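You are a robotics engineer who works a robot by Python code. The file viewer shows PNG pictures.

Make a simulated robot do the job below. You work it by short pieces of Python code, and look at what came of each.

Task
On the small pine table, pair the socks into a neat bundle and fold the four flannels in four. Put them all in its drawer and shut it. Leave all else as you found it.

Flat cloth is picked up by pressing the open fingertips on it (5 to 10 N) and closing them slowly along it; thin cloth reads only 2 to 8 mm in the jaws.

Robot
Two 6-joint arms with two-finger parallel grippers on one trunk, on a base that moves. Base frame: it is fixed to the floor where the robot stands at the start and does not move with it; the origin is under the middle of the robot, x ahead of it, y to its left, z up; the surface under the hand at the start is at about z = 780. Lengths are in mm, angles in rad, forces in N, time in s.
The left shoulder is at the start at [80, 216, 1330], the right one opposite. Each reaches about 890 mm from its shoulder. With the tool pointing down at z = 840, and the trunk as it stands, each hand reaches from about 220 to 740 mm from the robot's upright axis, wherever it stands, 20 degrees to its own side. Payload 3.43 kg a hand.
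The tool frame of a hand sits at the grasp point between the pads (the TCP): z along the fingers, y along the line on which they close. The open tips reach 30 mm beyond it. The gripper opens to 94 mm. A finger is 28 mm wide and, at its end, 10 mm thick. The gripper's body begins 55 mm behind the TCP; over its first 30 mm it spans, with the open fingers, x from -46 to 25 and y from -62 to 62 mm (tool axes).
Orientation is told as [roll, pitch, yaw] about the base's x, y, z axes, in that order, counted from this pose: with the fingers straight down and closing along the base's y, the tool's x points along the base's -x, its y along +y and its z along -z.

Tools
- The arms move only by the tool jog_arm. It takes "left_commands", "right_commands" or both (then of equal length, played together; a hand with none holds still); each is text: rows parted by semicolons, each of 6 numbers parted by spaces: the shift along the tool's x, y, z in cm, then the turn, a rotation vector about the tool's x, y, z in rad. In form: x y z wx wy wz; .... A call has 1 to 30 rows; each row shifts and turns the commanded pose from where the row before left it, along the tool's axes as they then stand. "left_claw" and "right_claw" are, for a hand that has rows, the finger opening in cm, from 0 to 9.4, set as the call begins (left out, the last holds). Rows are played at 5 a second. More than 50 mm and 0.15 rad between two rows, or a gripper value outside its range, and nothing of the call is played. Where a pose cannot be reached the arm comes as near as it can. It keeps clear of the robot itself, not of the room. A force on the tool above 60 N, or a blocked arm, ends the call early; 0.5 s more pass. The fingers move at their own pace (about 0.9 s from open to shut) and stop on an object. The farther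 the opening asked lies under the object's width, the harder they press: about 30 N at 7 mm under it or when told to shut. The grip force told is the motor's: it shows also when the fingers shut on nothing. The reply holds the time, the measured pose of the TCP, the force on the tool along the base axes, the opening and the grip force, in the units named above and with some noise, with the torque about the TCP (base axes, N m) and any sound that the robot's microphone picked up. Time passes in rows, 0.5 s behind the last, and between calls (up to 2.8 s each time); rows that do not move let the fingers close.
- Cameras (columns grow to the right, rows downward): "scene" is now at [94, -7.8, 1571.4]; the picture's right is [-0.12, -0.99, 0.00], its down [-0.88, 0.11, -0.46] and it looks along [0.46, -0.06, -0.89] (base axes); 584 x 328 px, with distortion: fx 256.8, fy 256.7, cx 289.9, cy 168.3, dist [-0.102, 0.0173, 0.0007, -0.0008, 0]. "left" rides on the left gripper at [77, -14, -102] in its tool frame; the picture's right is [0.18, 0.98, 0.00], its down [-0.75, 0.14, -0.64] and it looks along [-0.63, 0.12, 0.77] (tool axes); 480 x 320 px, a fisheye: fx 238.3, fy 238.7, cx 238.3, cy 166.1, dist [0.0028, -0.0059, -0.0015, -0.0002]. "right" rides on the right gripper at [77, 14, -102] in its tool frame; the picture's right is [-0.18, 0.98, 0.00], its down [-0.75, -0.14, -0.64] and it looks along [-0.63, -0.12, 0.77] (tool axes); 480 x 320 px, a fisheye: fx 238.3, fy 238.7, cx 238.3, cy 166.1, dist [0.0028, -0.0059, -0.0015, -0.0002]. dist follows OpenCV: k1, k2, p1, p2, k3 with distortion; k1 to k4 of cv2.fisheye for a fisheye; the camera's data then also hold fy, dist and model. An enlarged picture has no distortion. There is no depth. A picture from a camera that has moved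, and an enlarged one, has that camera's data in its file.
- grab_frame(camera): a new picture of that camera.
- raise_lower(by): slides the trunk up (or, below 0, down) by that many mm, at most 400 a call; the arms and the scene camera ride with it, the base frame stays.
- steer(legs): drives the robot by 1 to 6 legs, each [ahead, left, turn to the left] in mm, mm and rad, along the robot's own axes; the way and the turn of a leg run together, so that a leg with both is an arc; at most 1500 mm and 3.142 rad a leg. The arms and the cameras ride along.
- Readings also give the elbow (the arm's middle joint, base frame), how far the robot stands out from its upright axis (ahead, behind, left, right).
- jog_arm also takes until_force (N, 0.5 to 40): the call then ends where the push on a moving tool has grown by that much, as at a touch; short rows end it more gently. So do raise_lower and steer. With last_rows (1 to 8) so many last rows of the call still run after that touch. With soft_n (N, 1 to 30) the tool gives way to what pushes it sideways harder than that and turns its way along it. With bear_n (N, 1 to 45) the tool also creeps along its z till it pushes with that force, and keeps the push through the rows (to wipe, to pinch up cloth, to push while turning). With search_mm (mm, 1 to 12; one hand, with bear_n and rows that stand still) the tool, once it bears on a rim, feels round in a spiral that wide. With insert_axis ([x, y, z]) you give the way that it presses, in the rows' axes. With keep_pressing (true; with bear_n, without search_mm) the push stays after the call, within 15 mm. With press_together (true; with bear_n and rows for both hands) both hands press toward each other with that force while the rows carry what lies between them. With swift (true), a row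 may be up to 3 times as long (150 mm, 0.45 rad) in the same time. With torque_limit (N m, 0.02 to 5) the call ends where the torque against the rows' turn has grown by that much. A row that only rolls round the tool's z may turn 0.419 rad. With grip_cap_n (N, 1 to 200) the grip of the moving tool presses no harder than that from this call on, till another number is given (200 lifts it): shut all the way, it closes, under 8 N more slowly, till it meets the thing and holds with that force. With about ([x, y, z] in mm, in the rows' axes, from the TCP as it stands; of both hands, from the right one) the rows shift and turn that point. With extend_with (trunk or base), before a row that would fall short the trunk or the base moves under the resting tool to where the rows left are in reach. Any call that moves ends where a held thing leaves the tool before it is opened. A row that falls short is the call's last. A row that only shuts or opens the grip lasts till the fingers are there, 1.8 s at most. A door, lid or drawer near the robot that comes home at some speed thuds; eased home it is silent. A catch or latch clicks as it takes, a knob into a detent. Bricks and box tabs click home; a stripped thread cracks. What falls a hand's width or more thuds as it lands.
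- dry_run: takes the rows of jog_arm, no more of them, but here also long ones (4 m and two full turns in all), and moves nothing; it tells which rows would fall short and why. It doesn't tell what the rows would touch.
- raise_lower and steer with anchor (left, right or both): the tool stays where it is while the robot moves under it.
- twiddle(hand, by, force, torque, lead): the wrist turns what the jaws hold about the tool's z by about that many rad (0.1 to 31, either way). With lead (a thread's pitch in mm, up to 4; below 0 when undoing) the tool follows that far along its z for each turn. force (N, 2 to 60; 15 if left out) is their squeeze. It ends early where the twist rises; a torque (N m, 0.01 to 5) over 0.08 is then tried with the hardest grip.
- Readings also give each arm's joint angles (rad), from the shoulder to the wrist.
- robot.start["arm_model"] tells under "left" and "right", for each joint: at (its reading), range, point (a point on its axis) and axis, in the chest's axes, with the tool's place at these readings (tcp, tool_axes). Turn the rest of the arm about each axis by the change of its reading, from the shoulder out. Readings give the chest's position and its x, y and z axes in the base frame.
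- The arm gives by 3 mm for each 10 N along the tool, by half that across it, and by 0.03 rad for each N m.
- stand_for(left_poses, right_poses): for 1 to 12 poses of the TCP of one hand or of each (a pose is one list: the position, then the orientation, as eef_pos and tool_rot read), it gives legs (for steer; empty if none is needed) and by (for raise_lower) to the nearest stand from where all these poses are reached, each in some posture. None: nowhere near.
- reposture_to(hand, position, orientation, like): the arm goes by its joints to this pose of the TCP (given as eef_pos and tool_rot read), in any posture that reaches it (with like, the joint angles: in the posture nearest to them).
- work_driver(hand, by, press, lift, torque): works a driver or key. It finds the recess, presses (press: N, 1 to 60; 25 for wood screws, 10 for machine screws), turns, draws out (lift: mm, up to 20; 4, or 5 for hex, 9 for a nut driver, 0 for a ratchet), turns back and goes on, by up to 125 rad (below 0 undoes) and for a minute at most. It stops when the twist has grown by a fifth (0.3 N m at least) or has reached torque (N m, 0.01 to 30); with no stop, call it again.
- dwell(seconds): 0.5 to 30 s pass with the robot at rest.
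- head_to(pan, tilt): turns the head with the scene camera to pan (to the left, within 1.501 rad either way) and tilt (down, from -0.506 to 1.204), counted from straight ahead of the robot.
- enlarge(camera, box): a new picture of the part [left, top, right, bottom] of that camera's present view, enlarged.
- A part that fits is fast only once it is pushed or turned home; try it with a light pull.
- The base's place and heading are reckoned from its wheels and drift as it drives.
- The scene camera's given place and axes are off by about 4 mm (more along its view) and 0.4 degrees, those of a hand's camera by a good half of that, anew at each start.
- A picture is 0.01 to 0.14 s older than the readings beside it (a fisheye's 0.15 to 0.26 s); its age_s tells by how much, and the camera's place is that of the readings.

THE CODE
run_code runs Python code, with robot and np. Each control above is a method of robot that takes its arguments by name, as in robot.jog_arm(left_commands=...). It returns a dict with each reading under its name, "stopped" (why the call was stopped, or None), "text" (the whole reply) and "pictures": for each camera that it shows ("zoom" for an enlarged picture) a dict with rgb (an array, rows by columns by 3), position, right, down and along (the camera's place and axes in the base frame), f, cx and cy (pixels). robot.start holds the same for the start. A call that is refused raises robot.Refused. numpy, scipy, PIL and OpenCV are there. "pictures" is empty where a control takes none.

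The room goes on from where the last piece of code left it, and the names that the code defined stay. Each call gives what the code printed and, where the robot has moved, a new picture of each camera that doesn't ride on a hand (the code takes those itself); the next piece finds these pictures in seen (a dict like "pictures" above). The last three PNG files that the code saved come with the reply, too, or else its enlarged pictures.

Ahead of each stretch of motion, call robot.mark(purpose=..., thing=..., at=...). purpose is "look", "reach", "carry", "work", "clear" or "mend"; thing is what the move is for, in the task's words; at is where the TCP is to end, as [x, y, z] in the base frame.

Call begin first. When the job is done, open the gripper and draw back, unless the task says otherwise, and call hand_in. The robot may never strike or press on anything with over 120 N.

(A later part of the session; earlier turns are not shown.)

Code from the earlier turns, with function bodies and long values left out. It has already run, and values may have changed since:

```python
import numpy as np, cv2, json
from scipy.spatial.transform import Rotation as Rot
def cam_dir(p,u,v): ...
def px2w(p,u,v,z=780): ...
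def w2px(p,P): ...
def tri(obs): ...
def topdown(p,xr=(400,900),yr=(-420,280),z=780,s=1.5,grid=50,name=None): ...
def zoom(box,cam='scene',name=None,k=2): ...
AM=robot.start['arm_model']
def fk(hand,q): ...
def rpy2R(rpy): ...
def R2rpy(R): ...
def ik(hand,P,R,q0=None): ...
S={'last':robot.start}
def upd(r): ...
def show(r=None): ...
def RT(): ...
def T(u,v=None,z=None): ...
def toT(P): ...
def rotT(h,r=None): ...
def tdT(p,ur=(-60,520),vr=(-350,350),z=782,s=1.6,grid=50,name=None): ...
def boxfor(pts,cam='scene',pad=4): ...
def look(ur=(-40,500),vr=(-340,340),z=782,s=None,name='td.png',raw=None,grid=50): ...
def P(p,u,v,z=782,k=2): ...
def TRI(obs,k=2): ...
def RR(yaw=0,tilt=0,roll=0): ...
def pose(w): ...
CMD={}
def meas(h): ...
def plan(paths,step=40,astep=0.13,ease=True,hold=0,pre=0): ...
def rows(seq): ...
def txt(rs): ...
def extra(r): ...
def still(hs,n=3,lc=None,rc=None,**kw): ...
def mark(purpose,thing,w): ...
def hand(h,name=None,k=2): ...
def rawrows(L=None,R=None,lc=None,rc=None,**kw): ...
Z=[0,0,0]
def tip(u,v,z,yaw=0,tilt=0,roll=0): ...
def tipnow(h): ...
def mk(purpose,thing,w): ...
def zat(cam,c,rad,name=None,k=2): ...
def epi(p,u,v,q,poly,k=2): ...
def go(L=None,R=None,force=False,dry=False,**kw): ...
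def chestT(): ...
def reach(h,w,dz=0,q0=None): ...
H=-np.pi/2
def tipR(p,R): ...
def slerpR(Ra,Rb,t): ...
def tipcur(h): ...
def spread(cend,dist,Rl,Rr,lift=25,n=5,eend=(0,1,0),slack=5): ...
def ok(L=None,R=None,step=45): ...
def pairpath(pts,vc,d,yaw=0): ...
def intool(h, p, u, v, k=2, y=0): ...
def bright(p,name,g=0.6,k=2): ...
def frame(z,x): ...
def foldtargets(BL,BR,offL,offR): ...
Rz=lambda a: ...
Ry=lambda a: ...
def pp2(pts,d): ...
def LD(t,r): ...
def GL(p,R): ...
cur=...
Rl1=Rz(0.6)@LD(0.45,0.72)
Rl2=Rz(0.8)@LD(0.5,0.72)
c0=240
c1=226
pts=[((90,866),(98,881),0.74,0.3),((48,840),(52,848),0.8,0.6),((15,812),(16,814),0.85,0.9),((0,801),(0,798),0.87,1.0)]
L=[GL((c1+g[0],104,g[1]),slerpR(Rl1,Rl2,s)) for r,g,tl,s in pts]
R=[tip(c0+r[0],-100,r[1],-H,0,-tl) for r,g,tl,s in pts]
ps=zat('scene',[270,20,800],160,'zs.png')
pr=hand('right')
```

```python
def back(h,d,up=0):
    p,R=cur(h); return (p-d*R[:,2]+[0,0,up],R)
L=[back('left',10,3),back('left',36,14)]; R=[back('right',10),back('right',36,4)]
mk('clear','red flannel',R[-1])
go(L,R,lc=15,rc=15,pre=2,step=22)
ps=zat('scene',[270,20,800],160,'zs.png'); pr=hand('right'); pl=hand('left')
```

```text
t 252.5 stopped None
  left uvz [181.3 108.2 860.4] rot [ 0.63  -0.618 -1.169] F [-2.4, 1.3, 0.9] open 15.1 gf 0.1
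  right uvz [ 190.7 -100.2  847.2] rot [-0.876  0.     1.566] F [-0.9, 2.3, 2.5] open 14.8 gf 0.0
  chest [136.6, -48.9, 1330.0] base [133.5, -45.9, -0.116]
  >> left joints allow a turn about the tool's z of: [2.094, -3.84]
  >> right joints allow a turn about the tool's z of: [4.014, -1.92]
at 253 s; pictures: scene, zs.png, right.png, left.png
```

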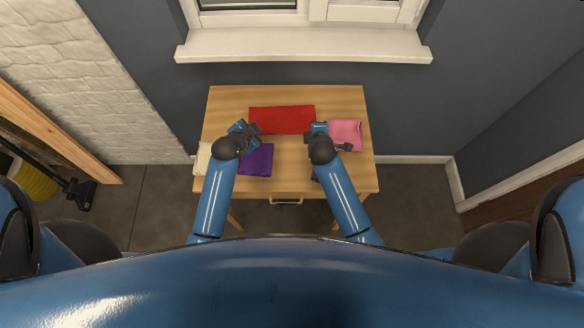

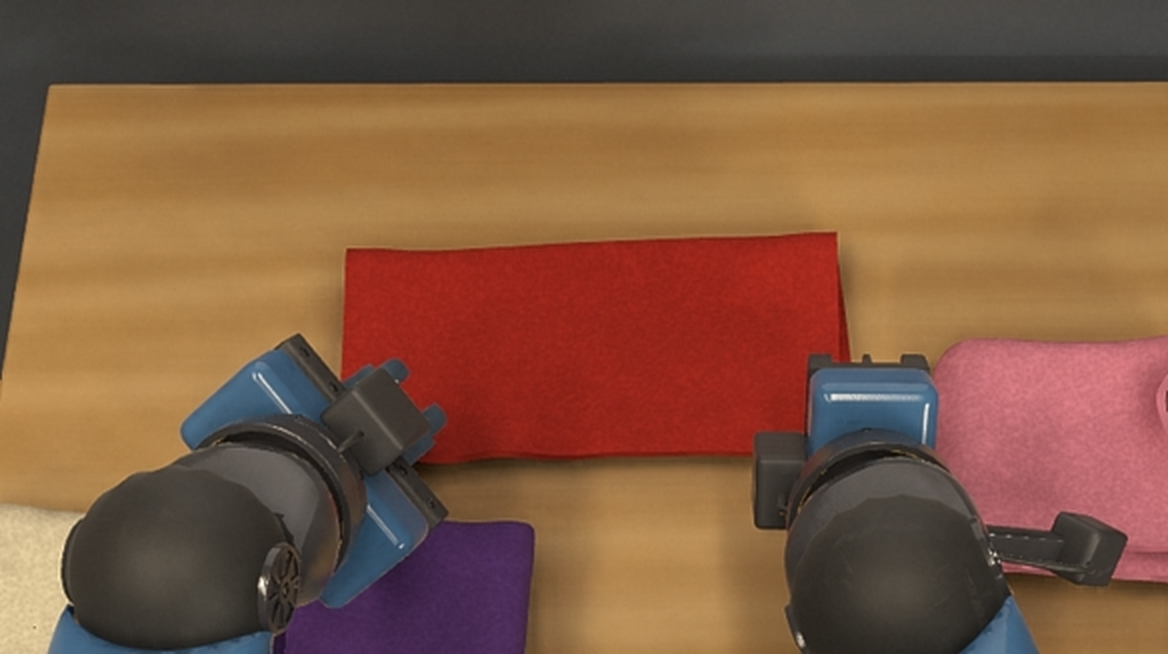

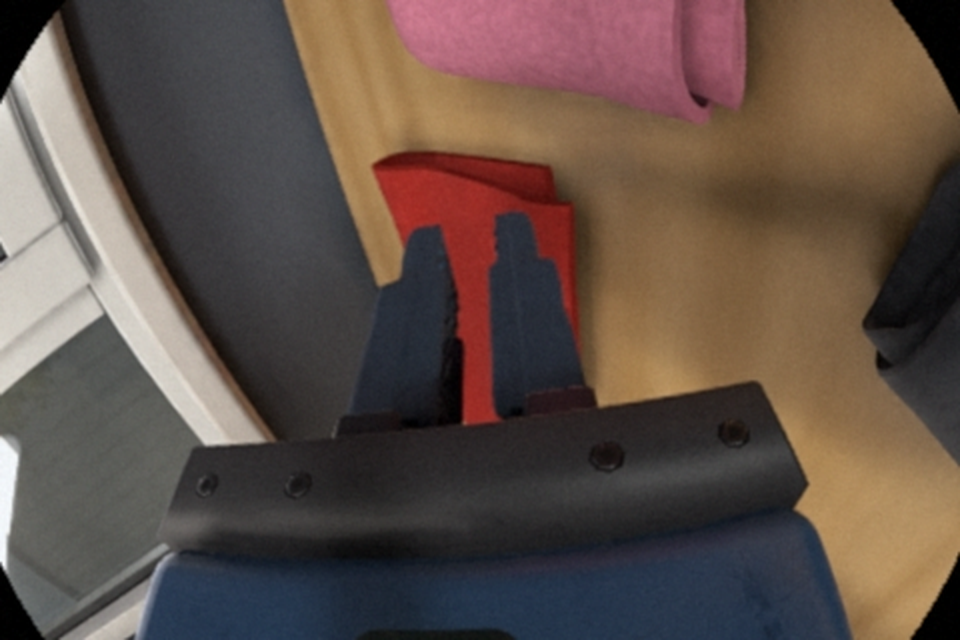

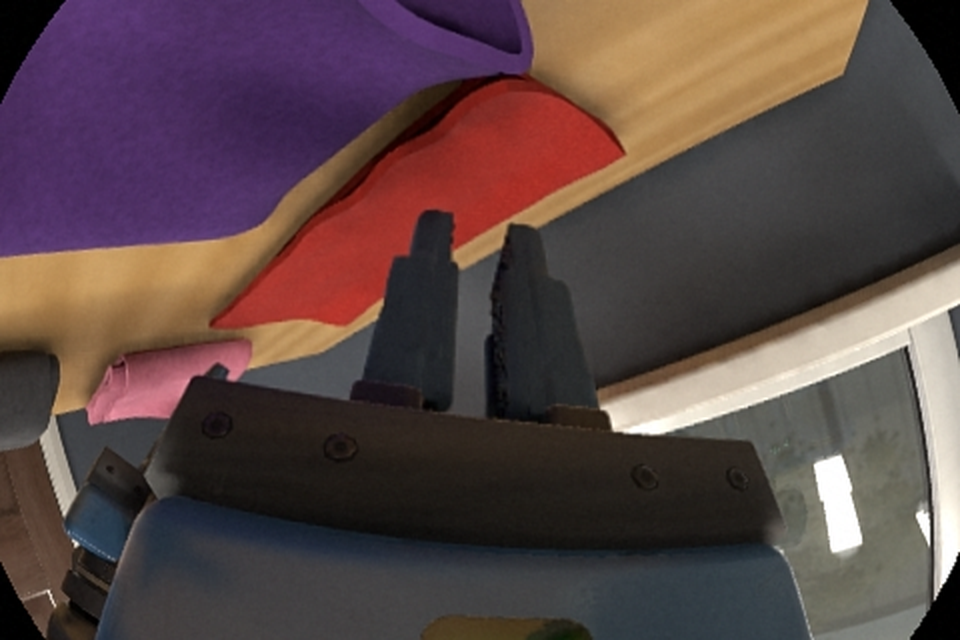

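```python
print('BRbottom',P(pr,549,166,785),'BRtop',P(pr,573,204,789),'fold R',P(pr,373,166,803),P(ps,836,233,803),'bottom mid',P(pr,460,155,785),'top mid',P(pr,470,178,792))
print('fold L',P(ps,346,249,803),'near edge',P(ps,430,464,788),P(ps,750,456,788))
print('pink spine',P(pr,430,70,795),P(pr,600,95,795),P(pr,705,122,795))
import itertools
for nm,h,w in [('pinch','left',tip(272,-95,786,0,0.1,0.15)),('pinch0','left',tip(272,-95,786,0,0.0,0.15)),('up','left',tip(272,-85,830,0,0.1,0.1)),('arc','left',tip(272,-40,865,0,0.1,-0.1)),('arc','left',tip(270,10,870,0,0.1,-0.4)),('end','left',tip(268,110,807,0,0.1,-0.85)),('spine','left',tip(268,30,786,0,0.1,0.3)),('lift','left',tip(268,70,930,0,0.3,0.3))]:
    print(nm,[round(reach(h,w,dz)[1],1) for dz in (0,-60,-100,-140,-180,-220)])
```

```text
BRbottom [ 220.7 -114.1  785. ] BRtop [ 207.1 -103.6  789. ] fold R [ 330.5 -104.4  803. ] [ 330.6 -102.8  803. ] bottom mid [ 275.4 -110.4  785. ] top mid [ 261.5 -104.2  792. ]
fold L [320.7 140.3 803. ] near edge [206.1  94.8 788. ] [210.6 -58.2 788. ]
pink spine [ 268.3 -152.8  795. ] [ 186.7 -146.1  795. ] [ 154.3 -143.2  795. ]
pinch [np.float64(13.0), np.float64(0.0), np.float64(0.0), np.float64(0.0), np.float64(0.0), np.float64(0.0)]
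pinch0 [np.float64(25.3), np.float64(7.7), np.float64(0.0), np.float64(0.0), np.float64(0.0), np.float64(0.0)]
up [np.float64(0.0), np.float64(0.0), np.float64(0.0), np.float64(0.0), np.float64(0.0), np.float64(8.5)]
arc [np.float64(0.0), np.float64(0.0), np.float64(0.0), np.float64(0.0), np.float64(15.3), np.float64(33.6)]
arc [np.float64(0.0), np.float64(0.0), np.float64(0.0), np.float64(0.0), np.float64(10.0), np.float64(26.7)]
end [np.float64(0.0), np.float64(0.0), np.float64(0.0), np.float64(0.0), np.float64(0.0), np.float64(0.0)]
spine [np.float64(0.0), np.float64(0.0), np.float64(0.0), np.float64(0.0), np.float64(0.1), np.float64(20.7)]
lift [np.float64(0.0), np.float64(0.0), np.float64(10.8), np.float64(28.0), np.float64(43.9), np.float64(58.4)]
at 253 s; pictures: none, as the robot has not moved
```

```python
def HR(t,a): # closing in the u-z plane, tilt t, swung by a about the closing axis (hand comes from the right)
    R=RR(-H,0,-t); return R@Rot.from_rotvec([0,a,0]).as_matrix()
print(HR(0.8,0.4).round(2),HR(0.8,-0.4).round(2))
def dr(h,ws,dz=0):
    seq=[cur(h)]+[(pose(w)[0]-[0,0,dz],pose(w)[1]) for w in ws]
    return robot.dry_run(**{h+'_commands':txt(rows(seq))})['text']
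bar=np.array([-19,2,703.])
for a in (0,-0.3,-0.5,-0.7):
    R=HR(0.8,a)
    print(a,R[:,2].round(2),dr('right',[tipR([40,-80,900],R),tipR(bar-45*R[:,2],R),tipR(bar+12*R[:,2],R)],-60))
for du in (60,100,130,160):
    for t,a in ((0.3,-0.3),(0,0),(0,-0.5),(0.3,-0.7)):
        R=HR(t,a); print(du,t,a,dr('right',[tipR([0,-80,900],R),tipR(bar-[du,0,0]+12*R[:,2],R)],-60)[:200])
```

```text
[[-0.28 -0.7   0.66]
 [-0.92  0.   -0.39]
 [ 0.27 -0.72 -0.64]] [[ 0.28 -0.7   0.66]
 [-0.92  0.    0.39]
 [-0.27 -0.72 -0.64]]
0 [ 0.72 -0.   -0.7 ] right hand would fall short: row 2, 3 (row 2: the arm would meet the robot's body; short by 88.0 mm and 0.0 rad; no clear posture reaches the last pose from here; it does with the base 0.0 mm ahead and 100.0 to the left; it does with the tool turned by [0.035, 0.262, 0.0] rad about the base axes; with extend_with the robot looks for a place from which the rows are in reach)
-0.3 [ 0.69  0.3  -0.67] right hand would fall short: row 2 (row 2: the arm would meet the robot's body; short by 9.0 mm and 0.0 rad; another posture of the arm reaches the last pose; with extend_with the robot looks for a place from which the rows are in reach)
-0.5 [ 0.63  0.48 -0.61] every row is in reach
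-0.7 [ 0.55  0.64 -0.53] every row is in reach
60 0.3 -0.3 every row is in reach
60 0 0 right hand would fall short: row 1, 2 (row 1: joint 5 at its end (1 is at the shoulder); short by 74.0 mm and 0.262 rad; another posture of the arm reaches the last pose; with extend_with the robot lo
60 0 -0.5 right hand would fall short: row 1, 2 (row 1: joint 5 at its end (1 is at the shoulder); short by 40.0 mm and 0.175 rad; another posture of the arm reaches the last pose; with extend_with the robot lo
60 0.3 -0.7 every row is in reach
100 0.3 -0.3 every row is in reach
100 0 0 right hand would fall short: row 1, 2 (row 1: joint 5 at its end (1 is at the shoulder); short by 74.0 mm and 0.262 rad; another posture of the arm reaches the last pose; with extend_with the robot lo
100 0 -0.5 right hand would fall short: row 1, 2 (row 1: joint 5 at its end (1 is at the shoulder); short by 40.0 mm and 0.175 rad; another posture of the arm reaches the last pose; with extend_with the robot lo
100 0.3 -0.7 every row is in reach
130 0.3 -0.3 right hand would fall short: row 2 (row 2: the arm would meet the robot's body; short by 21.0 mm and 0.0 rad; no clear posture reaches the last pose from here; it does with the base 0.0 mm ahead and 1
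130 0 0 right hand would fall short: row 1, 2 (row 1: joint 5 at its end (1 is at the shoulder); short by 74.0 mm and 0.262 rad; another posture of the arm reaches the last pose; with extend_with the robot lo
130 0 -0.5 right hand would fall short: row 1, 2 (row 1: joint 5 at its end (1 is at the shoulder); short by 40.0 mm and 0.175 rad; another posture of the arm reaches the last pose; with extend_with the robot lo
130 0.3 -0.7 every row is in reach
160 0.3 -0.3 right hand would fall short: row 2 (row 2: the arm would meet the robot's body; short by 58.0 mm and 0.0 rad; no clear posture reaches the last pose from here; it does with the base 0.0 mm ahead and 1
160 0 0 right hand would fall short: row 1, 2 (row 1: joint 5 at its end (1 is at the shoulder); short by 74.0 mm and 0.262 rad; no clear posture reaches the last pose from here; it does with the base 0.0 mm 
160 0 -0.5 right hand would fall short: row 1, 2 (row 1: joint 5 at its end (1 is at the shoulder); short by 40.0 mm and 0.175 rad; another posture of the arm reaches the last pose; with extend_with the robot lo
160 0.3 -0.7 every row is in reach
at 253 s; pictures: scene
```

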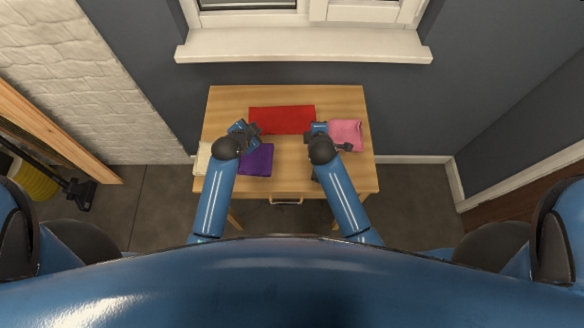

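```python
Rh=HR(0.85,-0.5)
Rp=RR(0.035,0.1,0.15)
pre=bar-75*Rh[:,2]+[0,0,60]
L=[tipR([222,90,868],slerpR(cur('left')[1],Rp,0.25)),tipR([255,10,885],slerpR(cur('left')[1],Rp,0.7)),tipR([271,-93.5,882],Rp)]
R=[tipR([150,-112,872],slerpR(cur('right')[1],Rh,0.25)),tipR([20,-100,868],slerpR(cur('right')[1],Rh,0.8)),tipR(pre,Rh)]
print(pre)
mk('reach','red flannel',tipR([271,-93.5,822],Rp))
go(L,R,lc=40,rc=28,step=40)
upd(robot.raise_lower(by=-60)); CMD.clear(); show()
print(tipnow('left'),tipnow('right'))
pl=hand('left'); pr=hand('right'); ps=zat('scene',[270,20,800],160,'zs.png')
```

```text
[-68.4482937 -33.9569154 806.4392275]
t 255.9 stopped None
  left uvz [267.4 -96.9 908.9] rot [ 0.15  -0.105  0.033] F [-0.9, 0.9, 3.3] open 40.3 gf 0.0
  right uvz [-87.  -48.  823.3] rot [-0.915 -0.321  1.953] F [-1.2, -0.4, 3.9] open 28.1 gf 0.1
  chest [136.4, -49.0, 1330.0] base [133.5, -45.9, -0.116]
  >> left joints allow a turn about the tool's z of: [3.491, -2.269]
  >> right joints allow a turn about the tool's z of: [3.491, -2.443]
t 257.2 stopped None
  left uvz [267.3 -97.8 849.7] rot [ 0.15  -0.105  0.033] F [-1.1, -0.1, 1.4] open 40.3 gf 0.1
  right uvz [-87.2 -48.  763.1] rot [-0.915 -0.319  1.955] F [0.2, 1.1, 3.7] open 28.1 gf 0.1
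  chest [136.4, -49.0, 1270.9] base [133.5, -45.9, -0.116]
[270.3 -93.2 820.2] [-67.3 -33.8 745.7]
at 257 s; pictures: scene, left.png, right.png, zs.png
```

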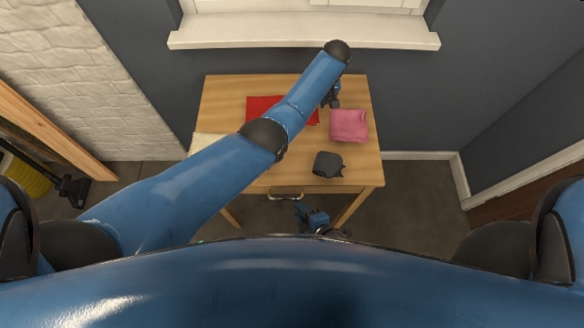

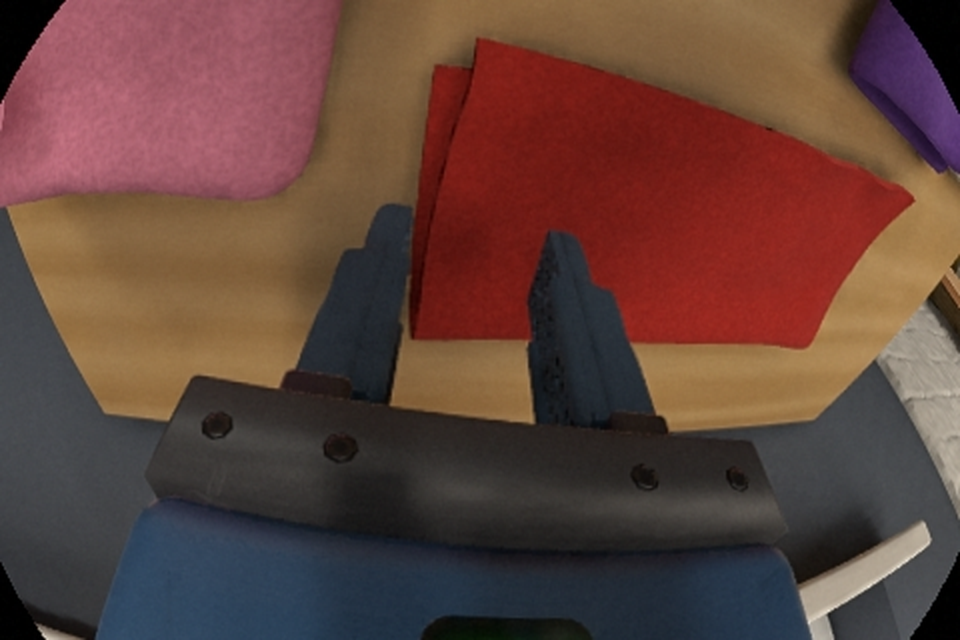

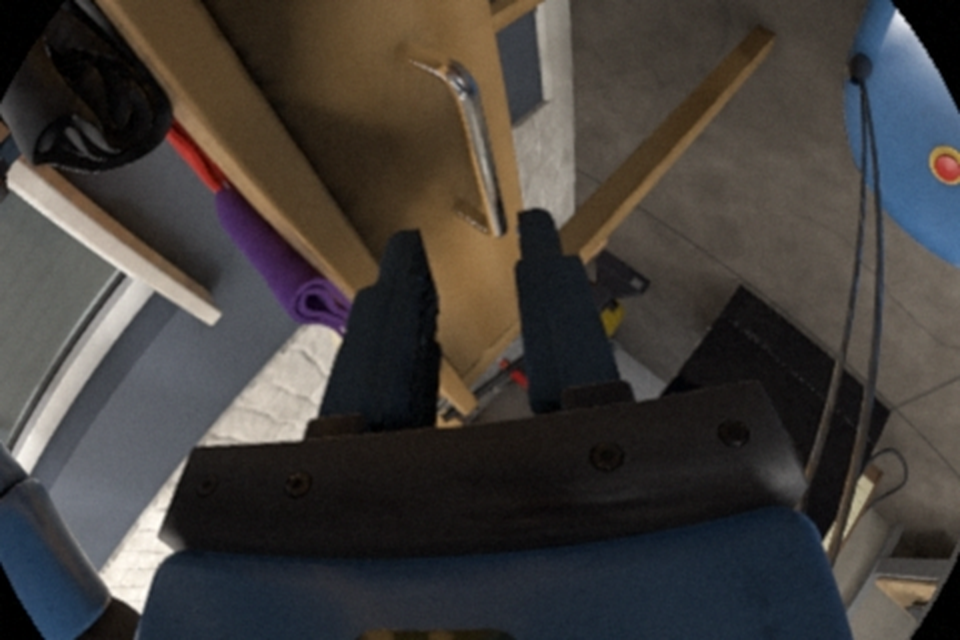

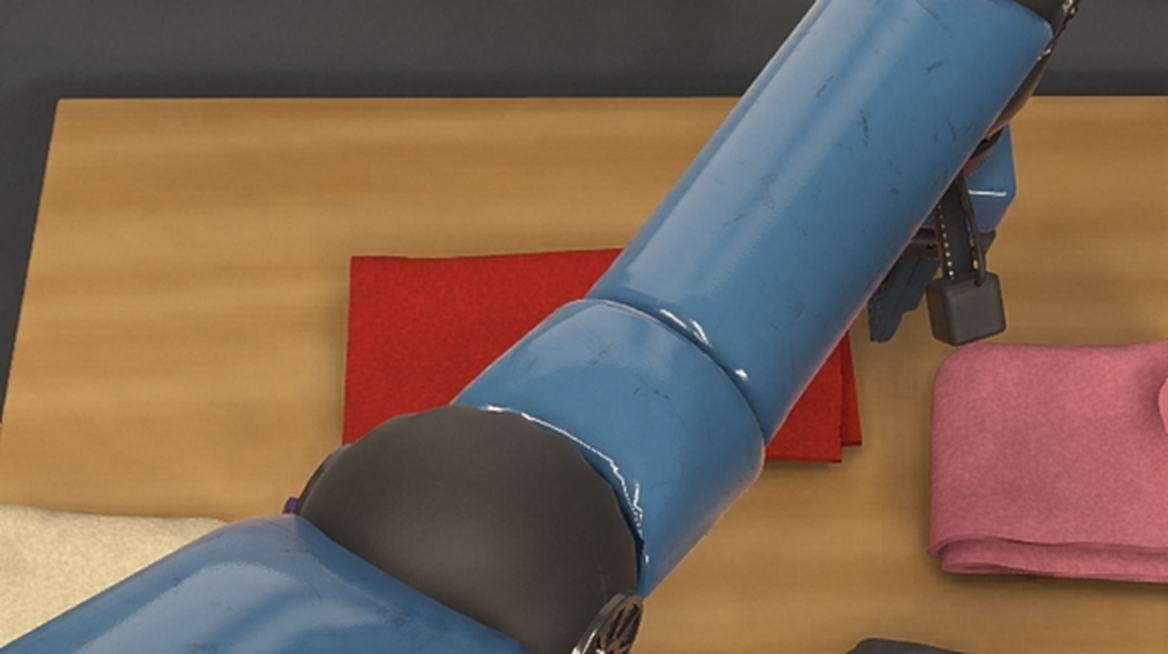

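```python
print('bottom edge',P(pl,435,66,785),P(pl,422,150,785),P(pl,414,210,785))
print('top edge',P(pl,477,39,790),P(pl,452,140,790),P(pl,436,205,795),'fold',P(pl,412,339,803))
print('far end',P(pl,914,200,790),P(pl,850,270,792),P(pl,808,348,803), P(ps,345,430,790),P(ps,351,256,803))
print('near edge',P(pl,700,100,789),P(pl,830,155,789))
print('pink',P(pl,335,50,795),P(pl,315,145,795))
```

```text
bottom edge [ 221.2 -113.9  785. ] [ 252.4 -112.5  785. ] [ 277.8 -111.2  785. ]
top edge [ 208.7 -103.6  790. ] [ 244.8 -103.7  790. ] [ 268.4 -105.   795. ] fold [ 330.2 -104.9  803. ]
far end [199.5 160.2 790. ] [259.  138.9 792. ] [316.4 140.7 803. ] [225.8 138.5 790. ] [320.4 140.2 803. ]
near edge [207.3 -19.  789. ] [204.2  64.  789. ]
pink [ 217.3 -145.3  795. ] [ 249.9 -148.7  795. ]
at 257 s; pictures: none, as the robot has not moved
```

```python
w=tipR([270,-94.5,790],Rp)
mk('reach','red flannel',w)
go([w],None,step=18,quiet=True)
still(['left'],n=5,bear_n=7)
print(tipnow('left'))
rawrows([[0,3,0],[0,4,0],[0,3.5,0],Z,Z,Z],None,lc=0,bear_n=7)
print(tipnow('left'))
pl=hand('left')
```

```text
t 259.4 stopped None
  left uvz [267.6 -98.3 815.3] rot [ 0.147 -0.096  0.032] F [-2.6, 0.6, 7.4] open 40.3 gf 0.0
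  right uvz [-87.7 -47.9 763.1] rot [-0.915 -0.319  1.955] F [0.1, 1.1, 4.2] open 28.1 gf 0.0
  chest [135.3, -48.8, 1271.0] base [133.5, -45.9, -0.116]
  >> left joints allow a turn about the tool's z of: [3.491, -2.269]
[270.3 -93.9 785.8]
t 260.8 stopped None
  left uvz [268.1 -88.5 816.3] rot [ 0.145 -0.096  0.032] F [-2.8, -1.4, 6.2] open 6.5 gf 30.6
  right uvz [-87.5 -48.  763. ] rot [-0.915 -0.321  1.955] F [-0.1, 1.5, 3.7] open 28.1 gf 0.0
  chest [135.6, -49.2, 1270.9] base [133.5, -46.0, -0.116]
  >> left joints allow a turn about the tool's z of: [3.491, -2.269]
[270.8 -84.1 786.8]
at 261 s; pictures: scene, left.png
```

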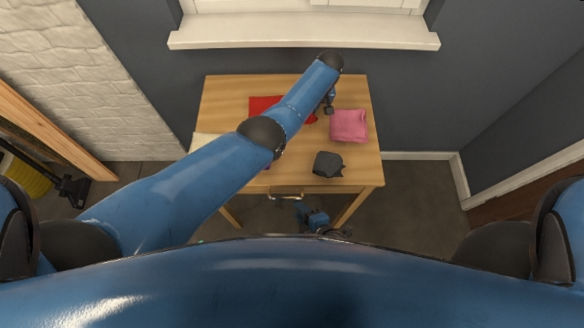

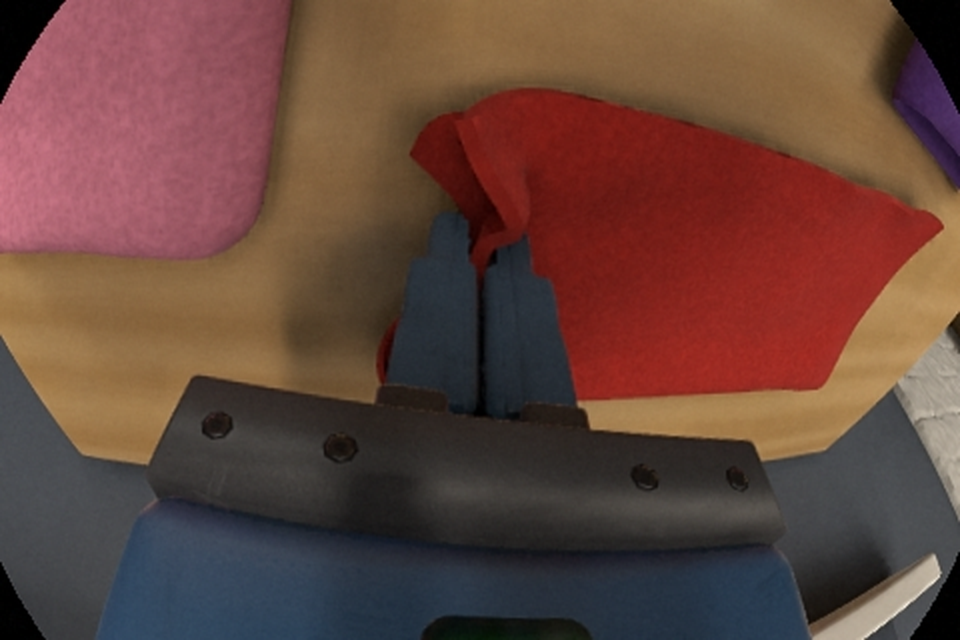

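```python
def arcp(v,z,r,t=0.1): return tip(270-0.035*(v+90),v,z,0.035,t,r)
L=[arcp(-76,820,0.08),arcp(-48,856,-0.12)]
mk('work','red flannel',arcp(110,807,-0.85))
go(L,None,step=22,hold=1)
pl=hand('left'); ps=zat('scene',[270,0,820],130,'zs.png')
```

```text
t 263.0 stopped None
  left uvz [265.1 -43.6 882.7] rot [-0.117 -0.094  0.037] F [-3.0, -0.3, 1.7] open 6.1 gf 30.0
  right uvz [-87.  -47.9 762.9] rot [-0.915 -0.321  1.955] F [-0.2, 1.8, 4.2] open 28.1 gf 0.0
  chest [136.6, -49.1, 1270.9] base [133.5, -45.9, -0.116]
  >> left joints allow a turn about the tool's z of: [3.316, -2.443]
at 263 s; pictures: scene, left.png, zs.png
```

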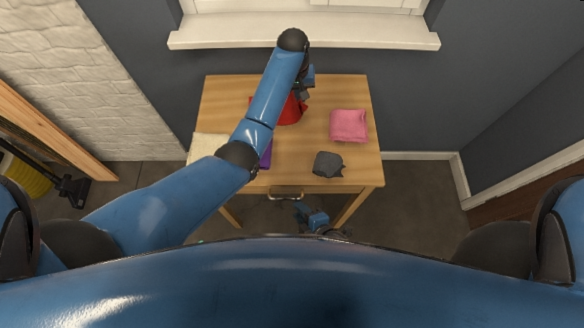

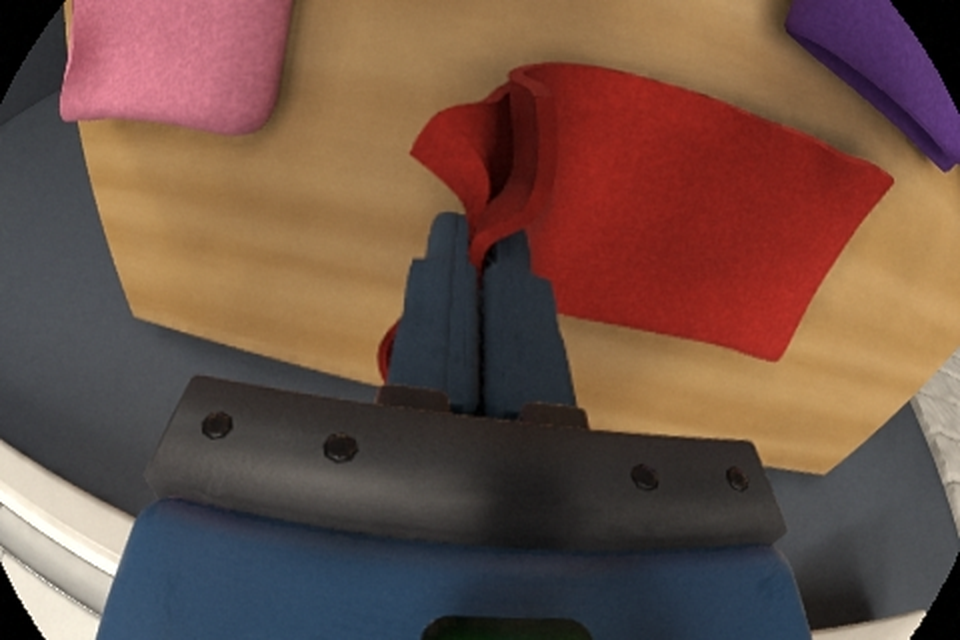

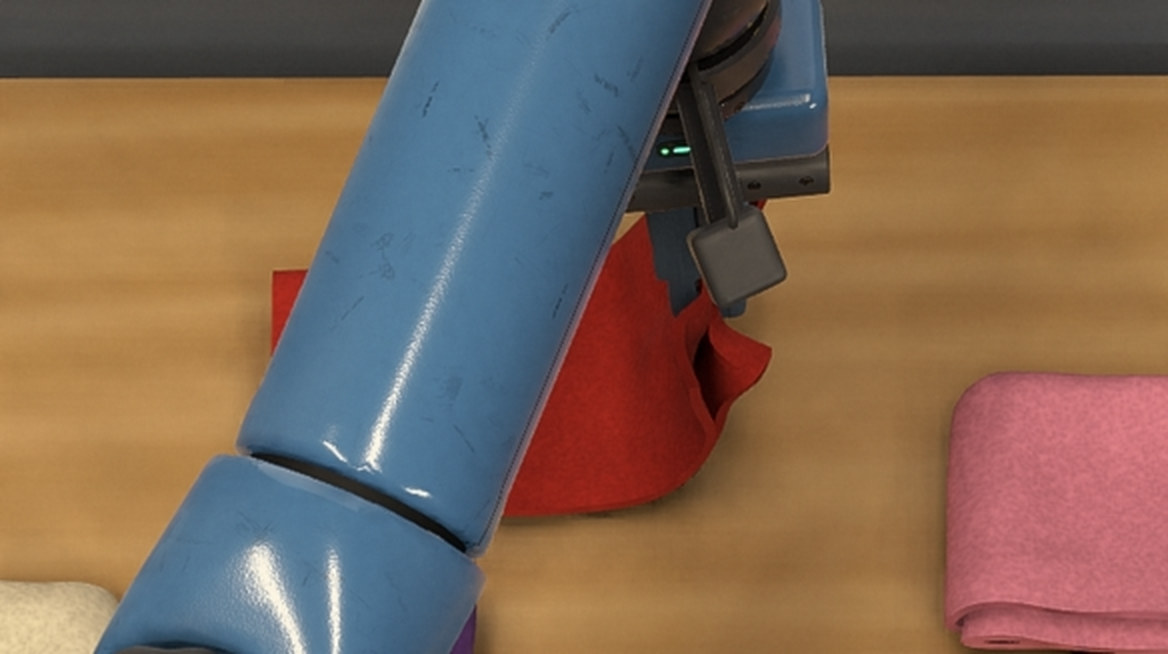

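```python
print('far end',P(pl,892,181,793),P(pl,820,275,792),P(pl,778,360,803))
L=[arcp(5,870,-0.38),arcp(55,856,-0.6),arcp(88,833,-0.78),arcp(113,808,-0.88)]
go(L,None,step=22,hold=1)
print(tipnow('left'))
pl=hand('left'); ps=zat('scene',[270,70,800],110,'zs.png')
```

```text
far end [197.8 131.  793. ] [261.5 125.5 792. ] [314.5 129.7 803. ]
t 265.6 stopped None
  left uvz [259.5 136.5 824.1] rot [-0.878 -0.094  0.033] F [-0.7, -0.1, 1.0] open 6.1 gf 30.1
  right uvz [-86.9 -47.8 762.8] rot [-0.915 -0.321  1.953] F [-1.0, 1.7, 4.4] open 28.1 gf 0.0
  chest [136.7, -48.9, 1270.9] base [133.5, -45.9, -0.116]
  >> left joints allow a turn about the tool's z of: [2.793, -2.967]
[262.1 113.5 805. ]
at 266 s; pictures: scene, left.png, zs.png
```

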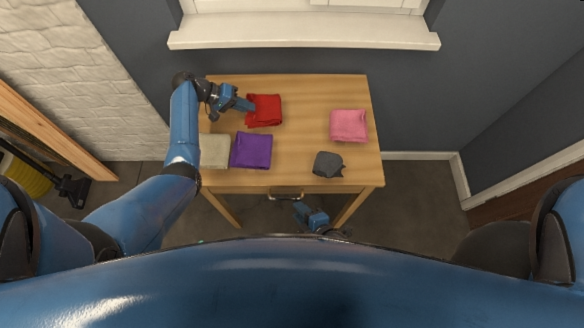

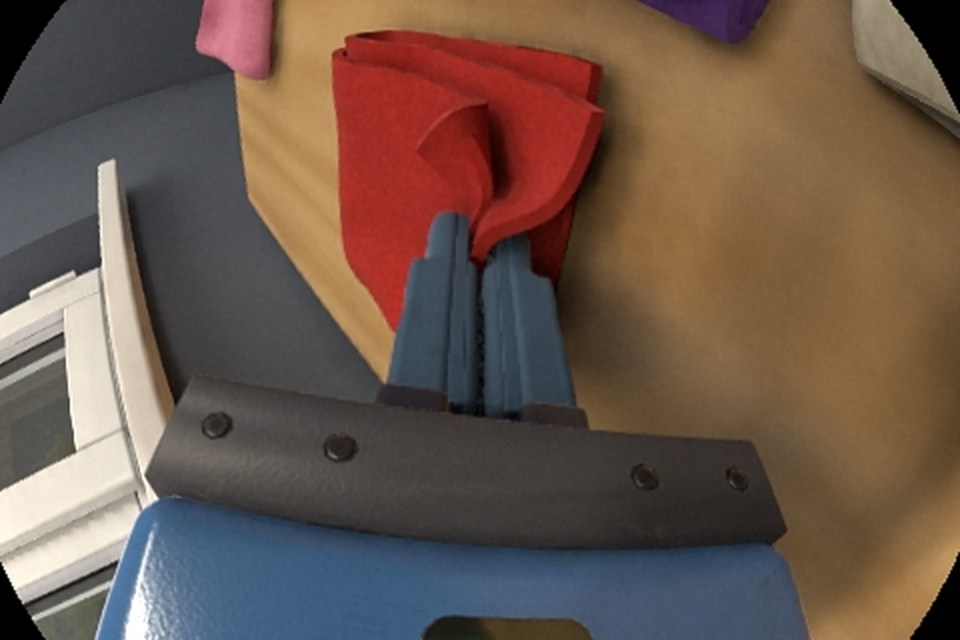

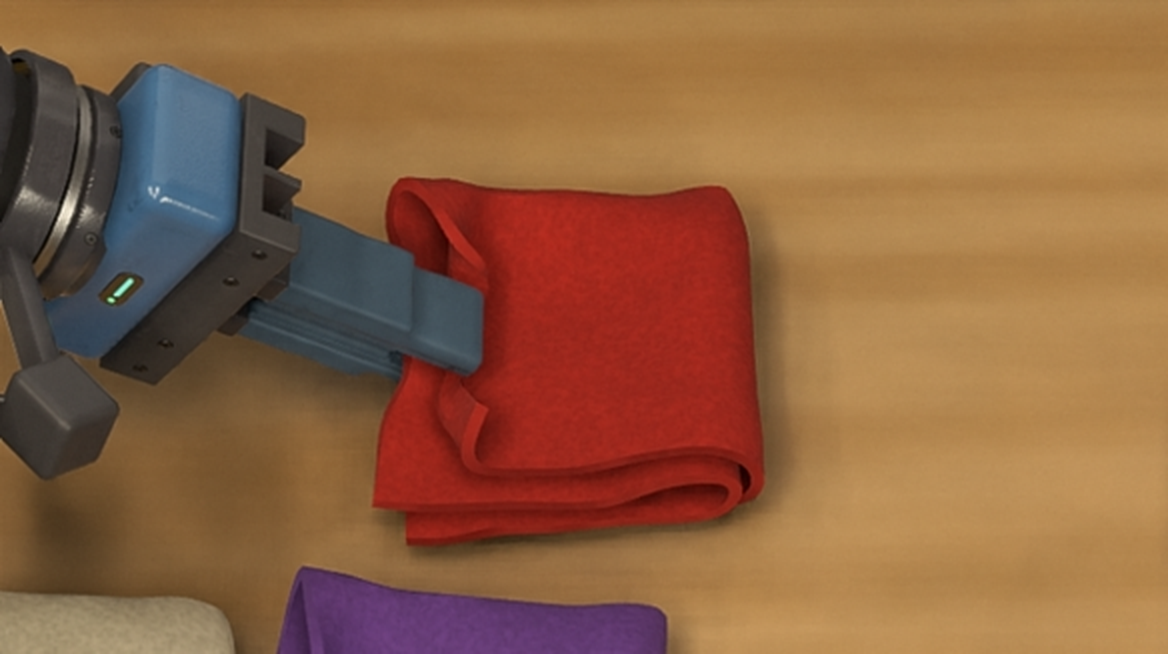

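```python
go([arcp(107,807,-0.88)],None,step=10,quiet=True)
L=[arcp(117,811,-0.88),arcp(142,832,-0.8),arcp(140,865,-0.5)]
mk('clear','red flannel',L[-1])
go(L,None,lc=26,pre=2,step=22)
pl=hand('left'); ps=zat('scene',[270,70,800],110,'zs.png')
```

```text
t 268.7 stopped None
  left uvz [257.8 155.  889.1] rot [-0.498 -0.098  0.04 ] F [-2.8, 0.8, 2.2] open 25.9 gf 0.0
  right uvz [-87.  -47.7 762.9] rot [-0.915 -0.321  1.955] F [-0.8, 1.7, 4.3] open 28.1 gf 0.0
  chest [136.6, -48.7, 1270.8] base [133.5, -45.9, -0.116]
  >> left joints allow a turn about the tool's z of: [2.967, -2.793]
at 269 s; pictures: scene, left.png, zs.png
```

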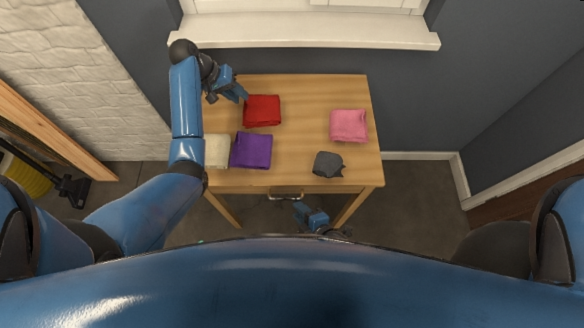

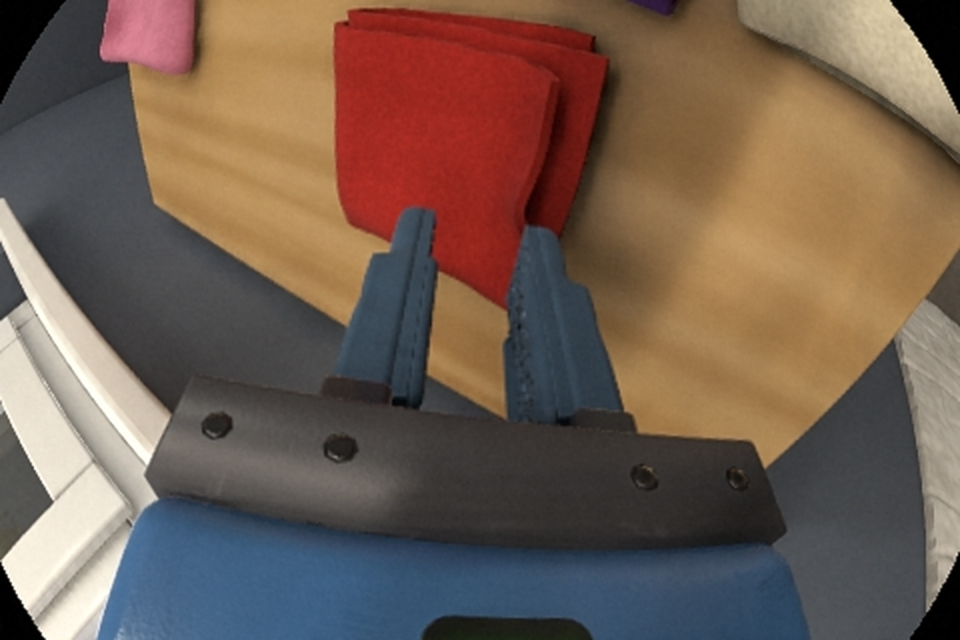

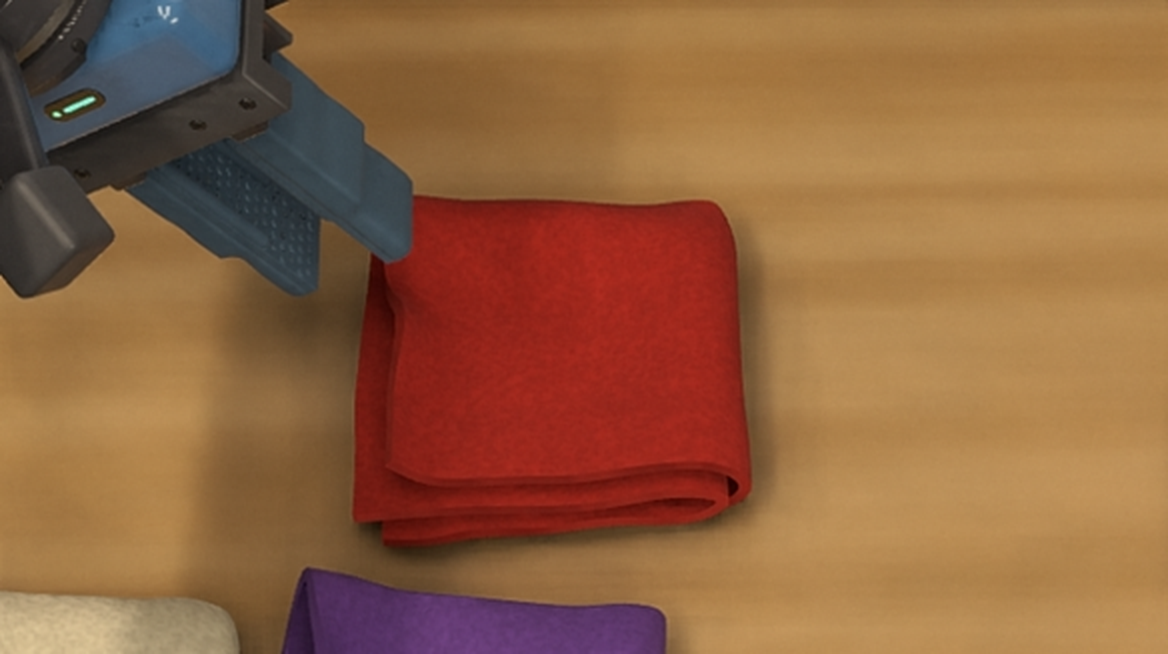

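```python
print('spine',P(ps,735,250,798),P(ps,742,360,798),P(ps,750,480,798))
print('far',P(ps,420,196,808),P(ps,715,201,808),'left',P(ps,354,520,795),P(ps,384,545,785),P(ps,368,280,795))
print(TRI([(ps,354,520),(pl,608,59)]),TRI([(ps,387,463),(pl,558,78)]),TRI([(ps,384,541),(pl,595,38)]))
pq=zoom([100,110,190,175],'right','zr.png')
def scoop(w,H0=15.5):
    from scipy.optimize import brentq
    return brentq(lambda r:(w+5)*np.sin(r)+5*(1-np.cos(r))-H0,0,1.5)
for w in (54,50,40,36,30,26,22,18,14): print(w,round(scoop(w),2))
```

```text
spine [310.8  23.6 798. ] [264.6  20.5 798. ] [216.5  17.2 798. ]
far [325.6 131.4 808. ] [323.5  30.3 808. ] left [202.9 146.8 795. ] [199.7 138.3 785. ] [300.4 149.5 795. ]
(array([201. , 147. , 796.7]), [0.9, 0.9]) (array([211.9, 134.8, 812.2]), [1.4, 1.4]) (array([195.9, 138.1, 791.3]), [1.5, 1.5])
54 0.26
50 0.28
40 0.34
36 0.38
30 0.44
26 0.5
22 0.58
18 0.68
14 0.82
at 269 s; pictures: zr.png
```

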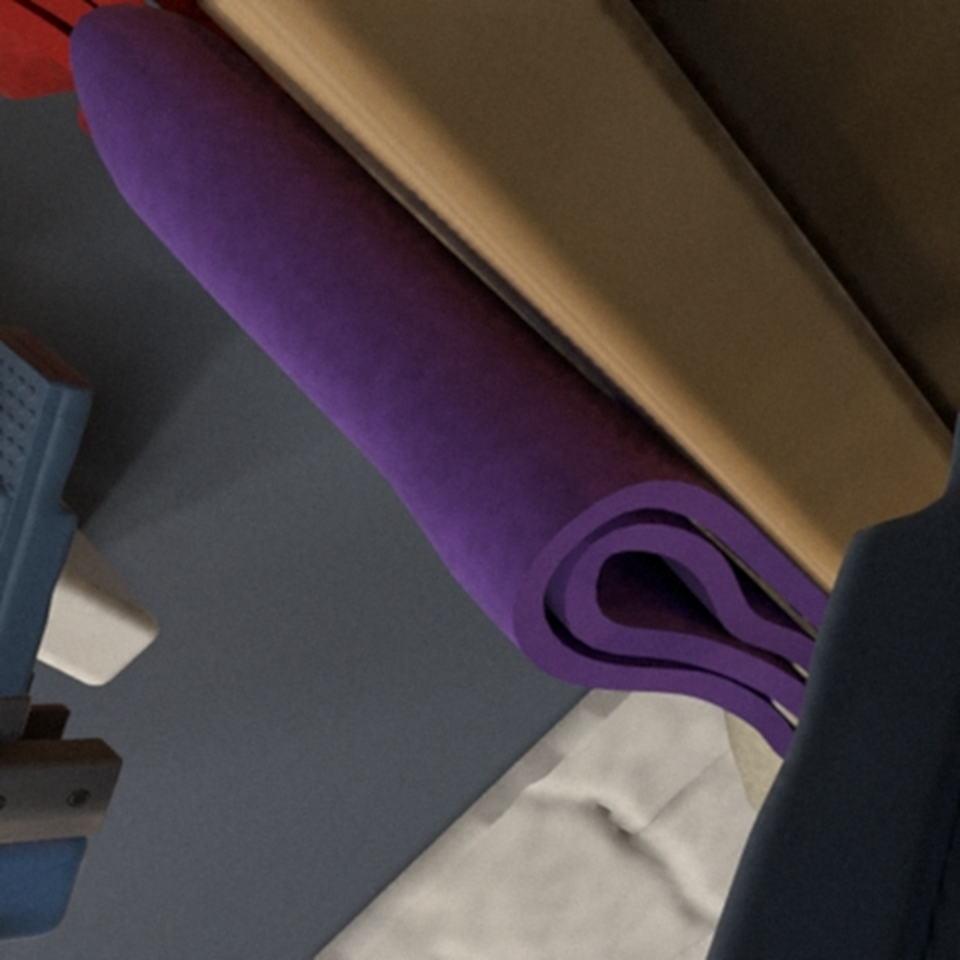

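```python
def scp(pin,sg,yaw,w,tilt=0.05,H0=17.5,dz=0,r=None):
    # pin: point where the upper fingertip's pad edge rests; sg=+1 spine on the right, -1 spine on the left
    r=scoop(w,H0) if r is None else r
    R=Rz(yaw)@RR(0,tilt,sg*r)
    return tipR(np.array(pin,float)+[0,0,dz]-sg*w/2*R[:,1],R)
yaw=0.067; pin=np.array([262-47*np.sin(yaw),20.3+47,799.])
for w in (52,36,24,16):
    q=scp(pin,1,yaw,w); print(w,round(scoop(w,17.5),2),(q[0]+30*q[1][:,2]).round(1),round(reach('left',q)[1],1),reach('left',q)[0].round(2))
q=scp(pin,1,yaw,16)
for d in ([0,0,50],[-40,0,90],[-120,20,120],[-250,40,120]):
    print(d,round(reach('left',(q[0]+d,q[1]))[1],1))
print(AM['left']['range'])
```

```text
52 0.31 [260.9  42.6 791.1] 0.0 [-0.41  0.72  0.    0.95 -0.3  -1.76  0.44]
36 0.43 [260.3  51.  791.5] 0.0 [-0.44  0.76  0.    0.84 -0.4  -1.76  0.47]
24 0.61 [259.9  57.5 792.1] 0.0 [-0.48  0.88  0.    0.55 -0.54 -1.71  0.56]
16 0.85 [259.5  62.1 793. ] 18.5 [-0.53  1.    0.    0.22 -0.7  -1.65  0.7 ]
[0, 0, 50] 3.7
[-40, 0, 90] 18.7
[-120, 20, 120] 70.4
[-250, 40, 120] 108.3
[[-1.8675, 1.8675], [-1.15192, 2.16421], [0.0, 0.0], [0.03491, 2.56563], [-2.86234, 2.86234], [-2.00713, 2.00713], [-3.00197, 3.00197]]
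at 269 s; pictures: none, as the robot has not moved
```

```python
hov=scp(pin,1,yaw,52,dz=42)
mk('reach','red flannel',scp(pin,1,yaw,52))
go([tip(261,90,862,0.05,0.08,-0.05),hov],None,lc=52,step=35)
print(tipnow('left'))
pl=hand('left')
```

```text
t 270.9 stopped None
  left uvz [258.7  34.  859.2] rot [ 0.311 -0.045  0.07 ] F [-0.7, 0.6, 1.6] open 51.8 gf 0.1
  right uvz [-87.  -47.7 762.9] rot [-0.915 -0.321  1.955] F [-0.7, 1.7, 4.4] open 28.1 gf 0.0
  chest [136.5, -48.8, 1270.8] base [133.5, -45.9, -0.116]
  >> left joints allow a turn about the tool's z of: [3.316, -2.443]
[259.3  43.3 830.7]
at 271 s; pictures: scene, left.png
```

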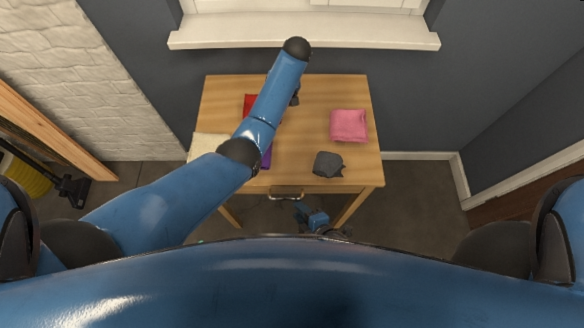

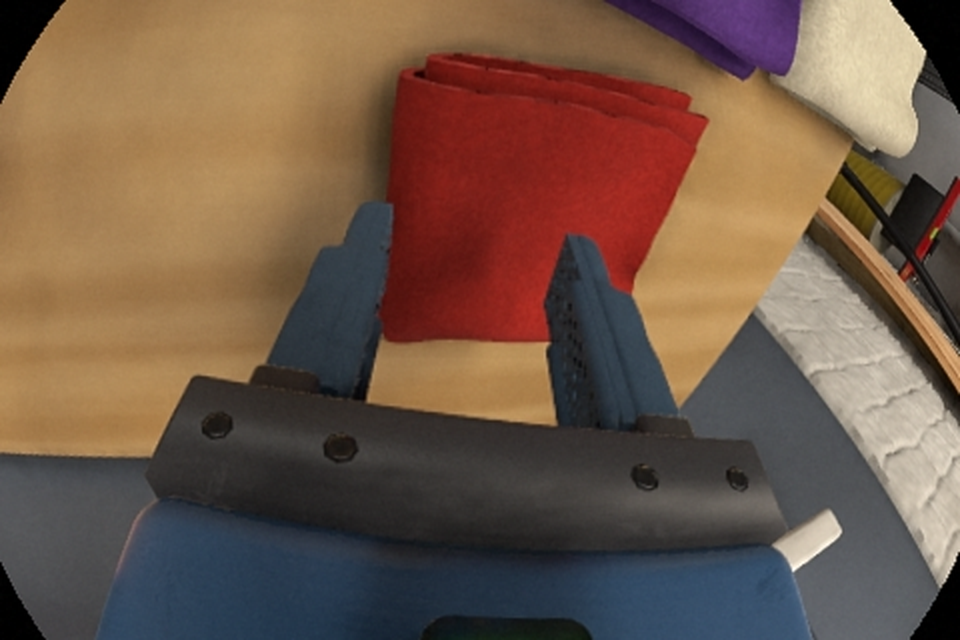

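```python
sp=[P(pl,397,90,793),P(pl,390,160,793),P(pl,387,198,793)]
print(sp)
if abs(sp[2][1]-20)<3.5:
    go([scp(pin,1,yaw,52,dz=4),scp(pin,1,yaw,52,dz=1)],None,step=16,hold=2)
    print(tipnow('left'),S['last']['left_mean force'],S['last']['left_ft_torque'])
    pl=hand('left')
```

```text
[array([219.6,  15.7, 793. ]), array([245.3,  18.3, 793. ]), array([260.6,  19.9, 793. ])]
t 272.2 stopped None
  left uvz [258.9  33.7 820.2] rot [ 0.307 -0.045  0.07 ] F [-1.1, 3.1, 6.9] open 51.5 gf 0.0
  right uvz [-87.4 -47.7 762.9] rot [-0.915 -0.319  1.955] F [-0.7, 1.6, 4.2] open 28.1 gf 0.1
  chest [135.9, -48.8, 1270.9] base [133.5, -45.9, -0.116]
  >> left joints allow a turn about the tool's z of: [3.316, -2.443]
[259.6  42.8 791.6] [-0.59, 3.07, 6.39] [-0.47, 0.06, 0.07]
at 272 s; pictures: scene, left.png
```

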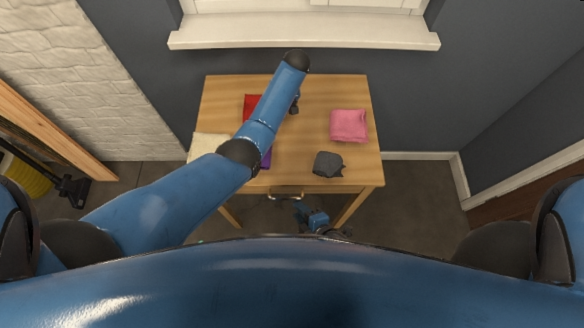

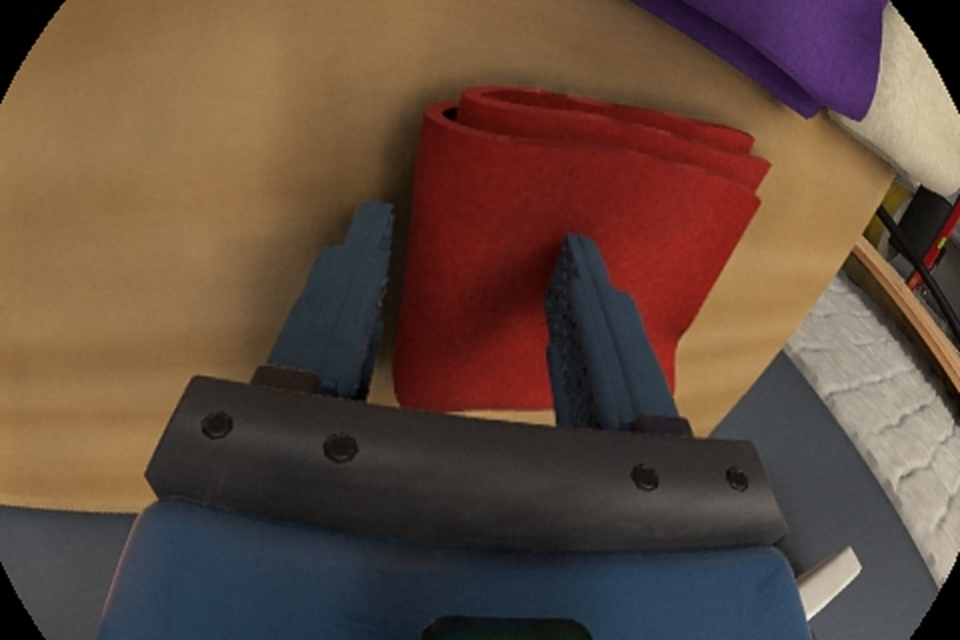

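```python
pin2=pin+[0,0,-2]
go([scp(pin2,1,yaw,38,H0=15.5,dz=1)],None,lc=38,step=20,astep=0.14)
print(tipnow('left')); pa=hand('left','a.png')
go([scp(pin2,1,yaw,26,H0=15.5,dz=1)],None,lc=26,step=20,astep=0.145)
print(tipnow('left')); pl=hand('left')
```

```text
t 273.1 stopped None
  left uvz [258.2  37.6 819. ] rot [ 0.354 -0.047  0.068] F [-0.7, -2.2, 7.4] open 37.8 gf 0.7
  right uvz [-87.5 -47.8 763. ] rot [-0.915 -0.321  1.955] F [-2.8, 1.1, 3.6] open 28.1 gf 0.0
  chest [135.7, -49.0, 1270.8] base [133.6, -45.9, -0.116]
  >> left joints allow a turn about the tool's z of: [3.316, -2.443]
[258.8  48.1 790.9]
t 274.1 stopped None
  left uvz [258.2  41.1 818. ] rot [ 0.496 -0.042  0.07 ] F [-1.7, -1.6, 7.2] open 25.6 gf 1.6
  right uvz [-87.3 -48.  763. ] rot [-0.915 -0.321  1.955] F [-2.2, 0.5, 3.6] open 28.1 gf 0.1
  chest [135.9, -49.5, 1270.8] base [133.6, -45.8, -0.116]
  >> left joints allow a turn about the tool's z of: [3.491, -2.443]
[258.3  55.4 791.6]
at 274 s; pictures: scene, a.png, left.png
```

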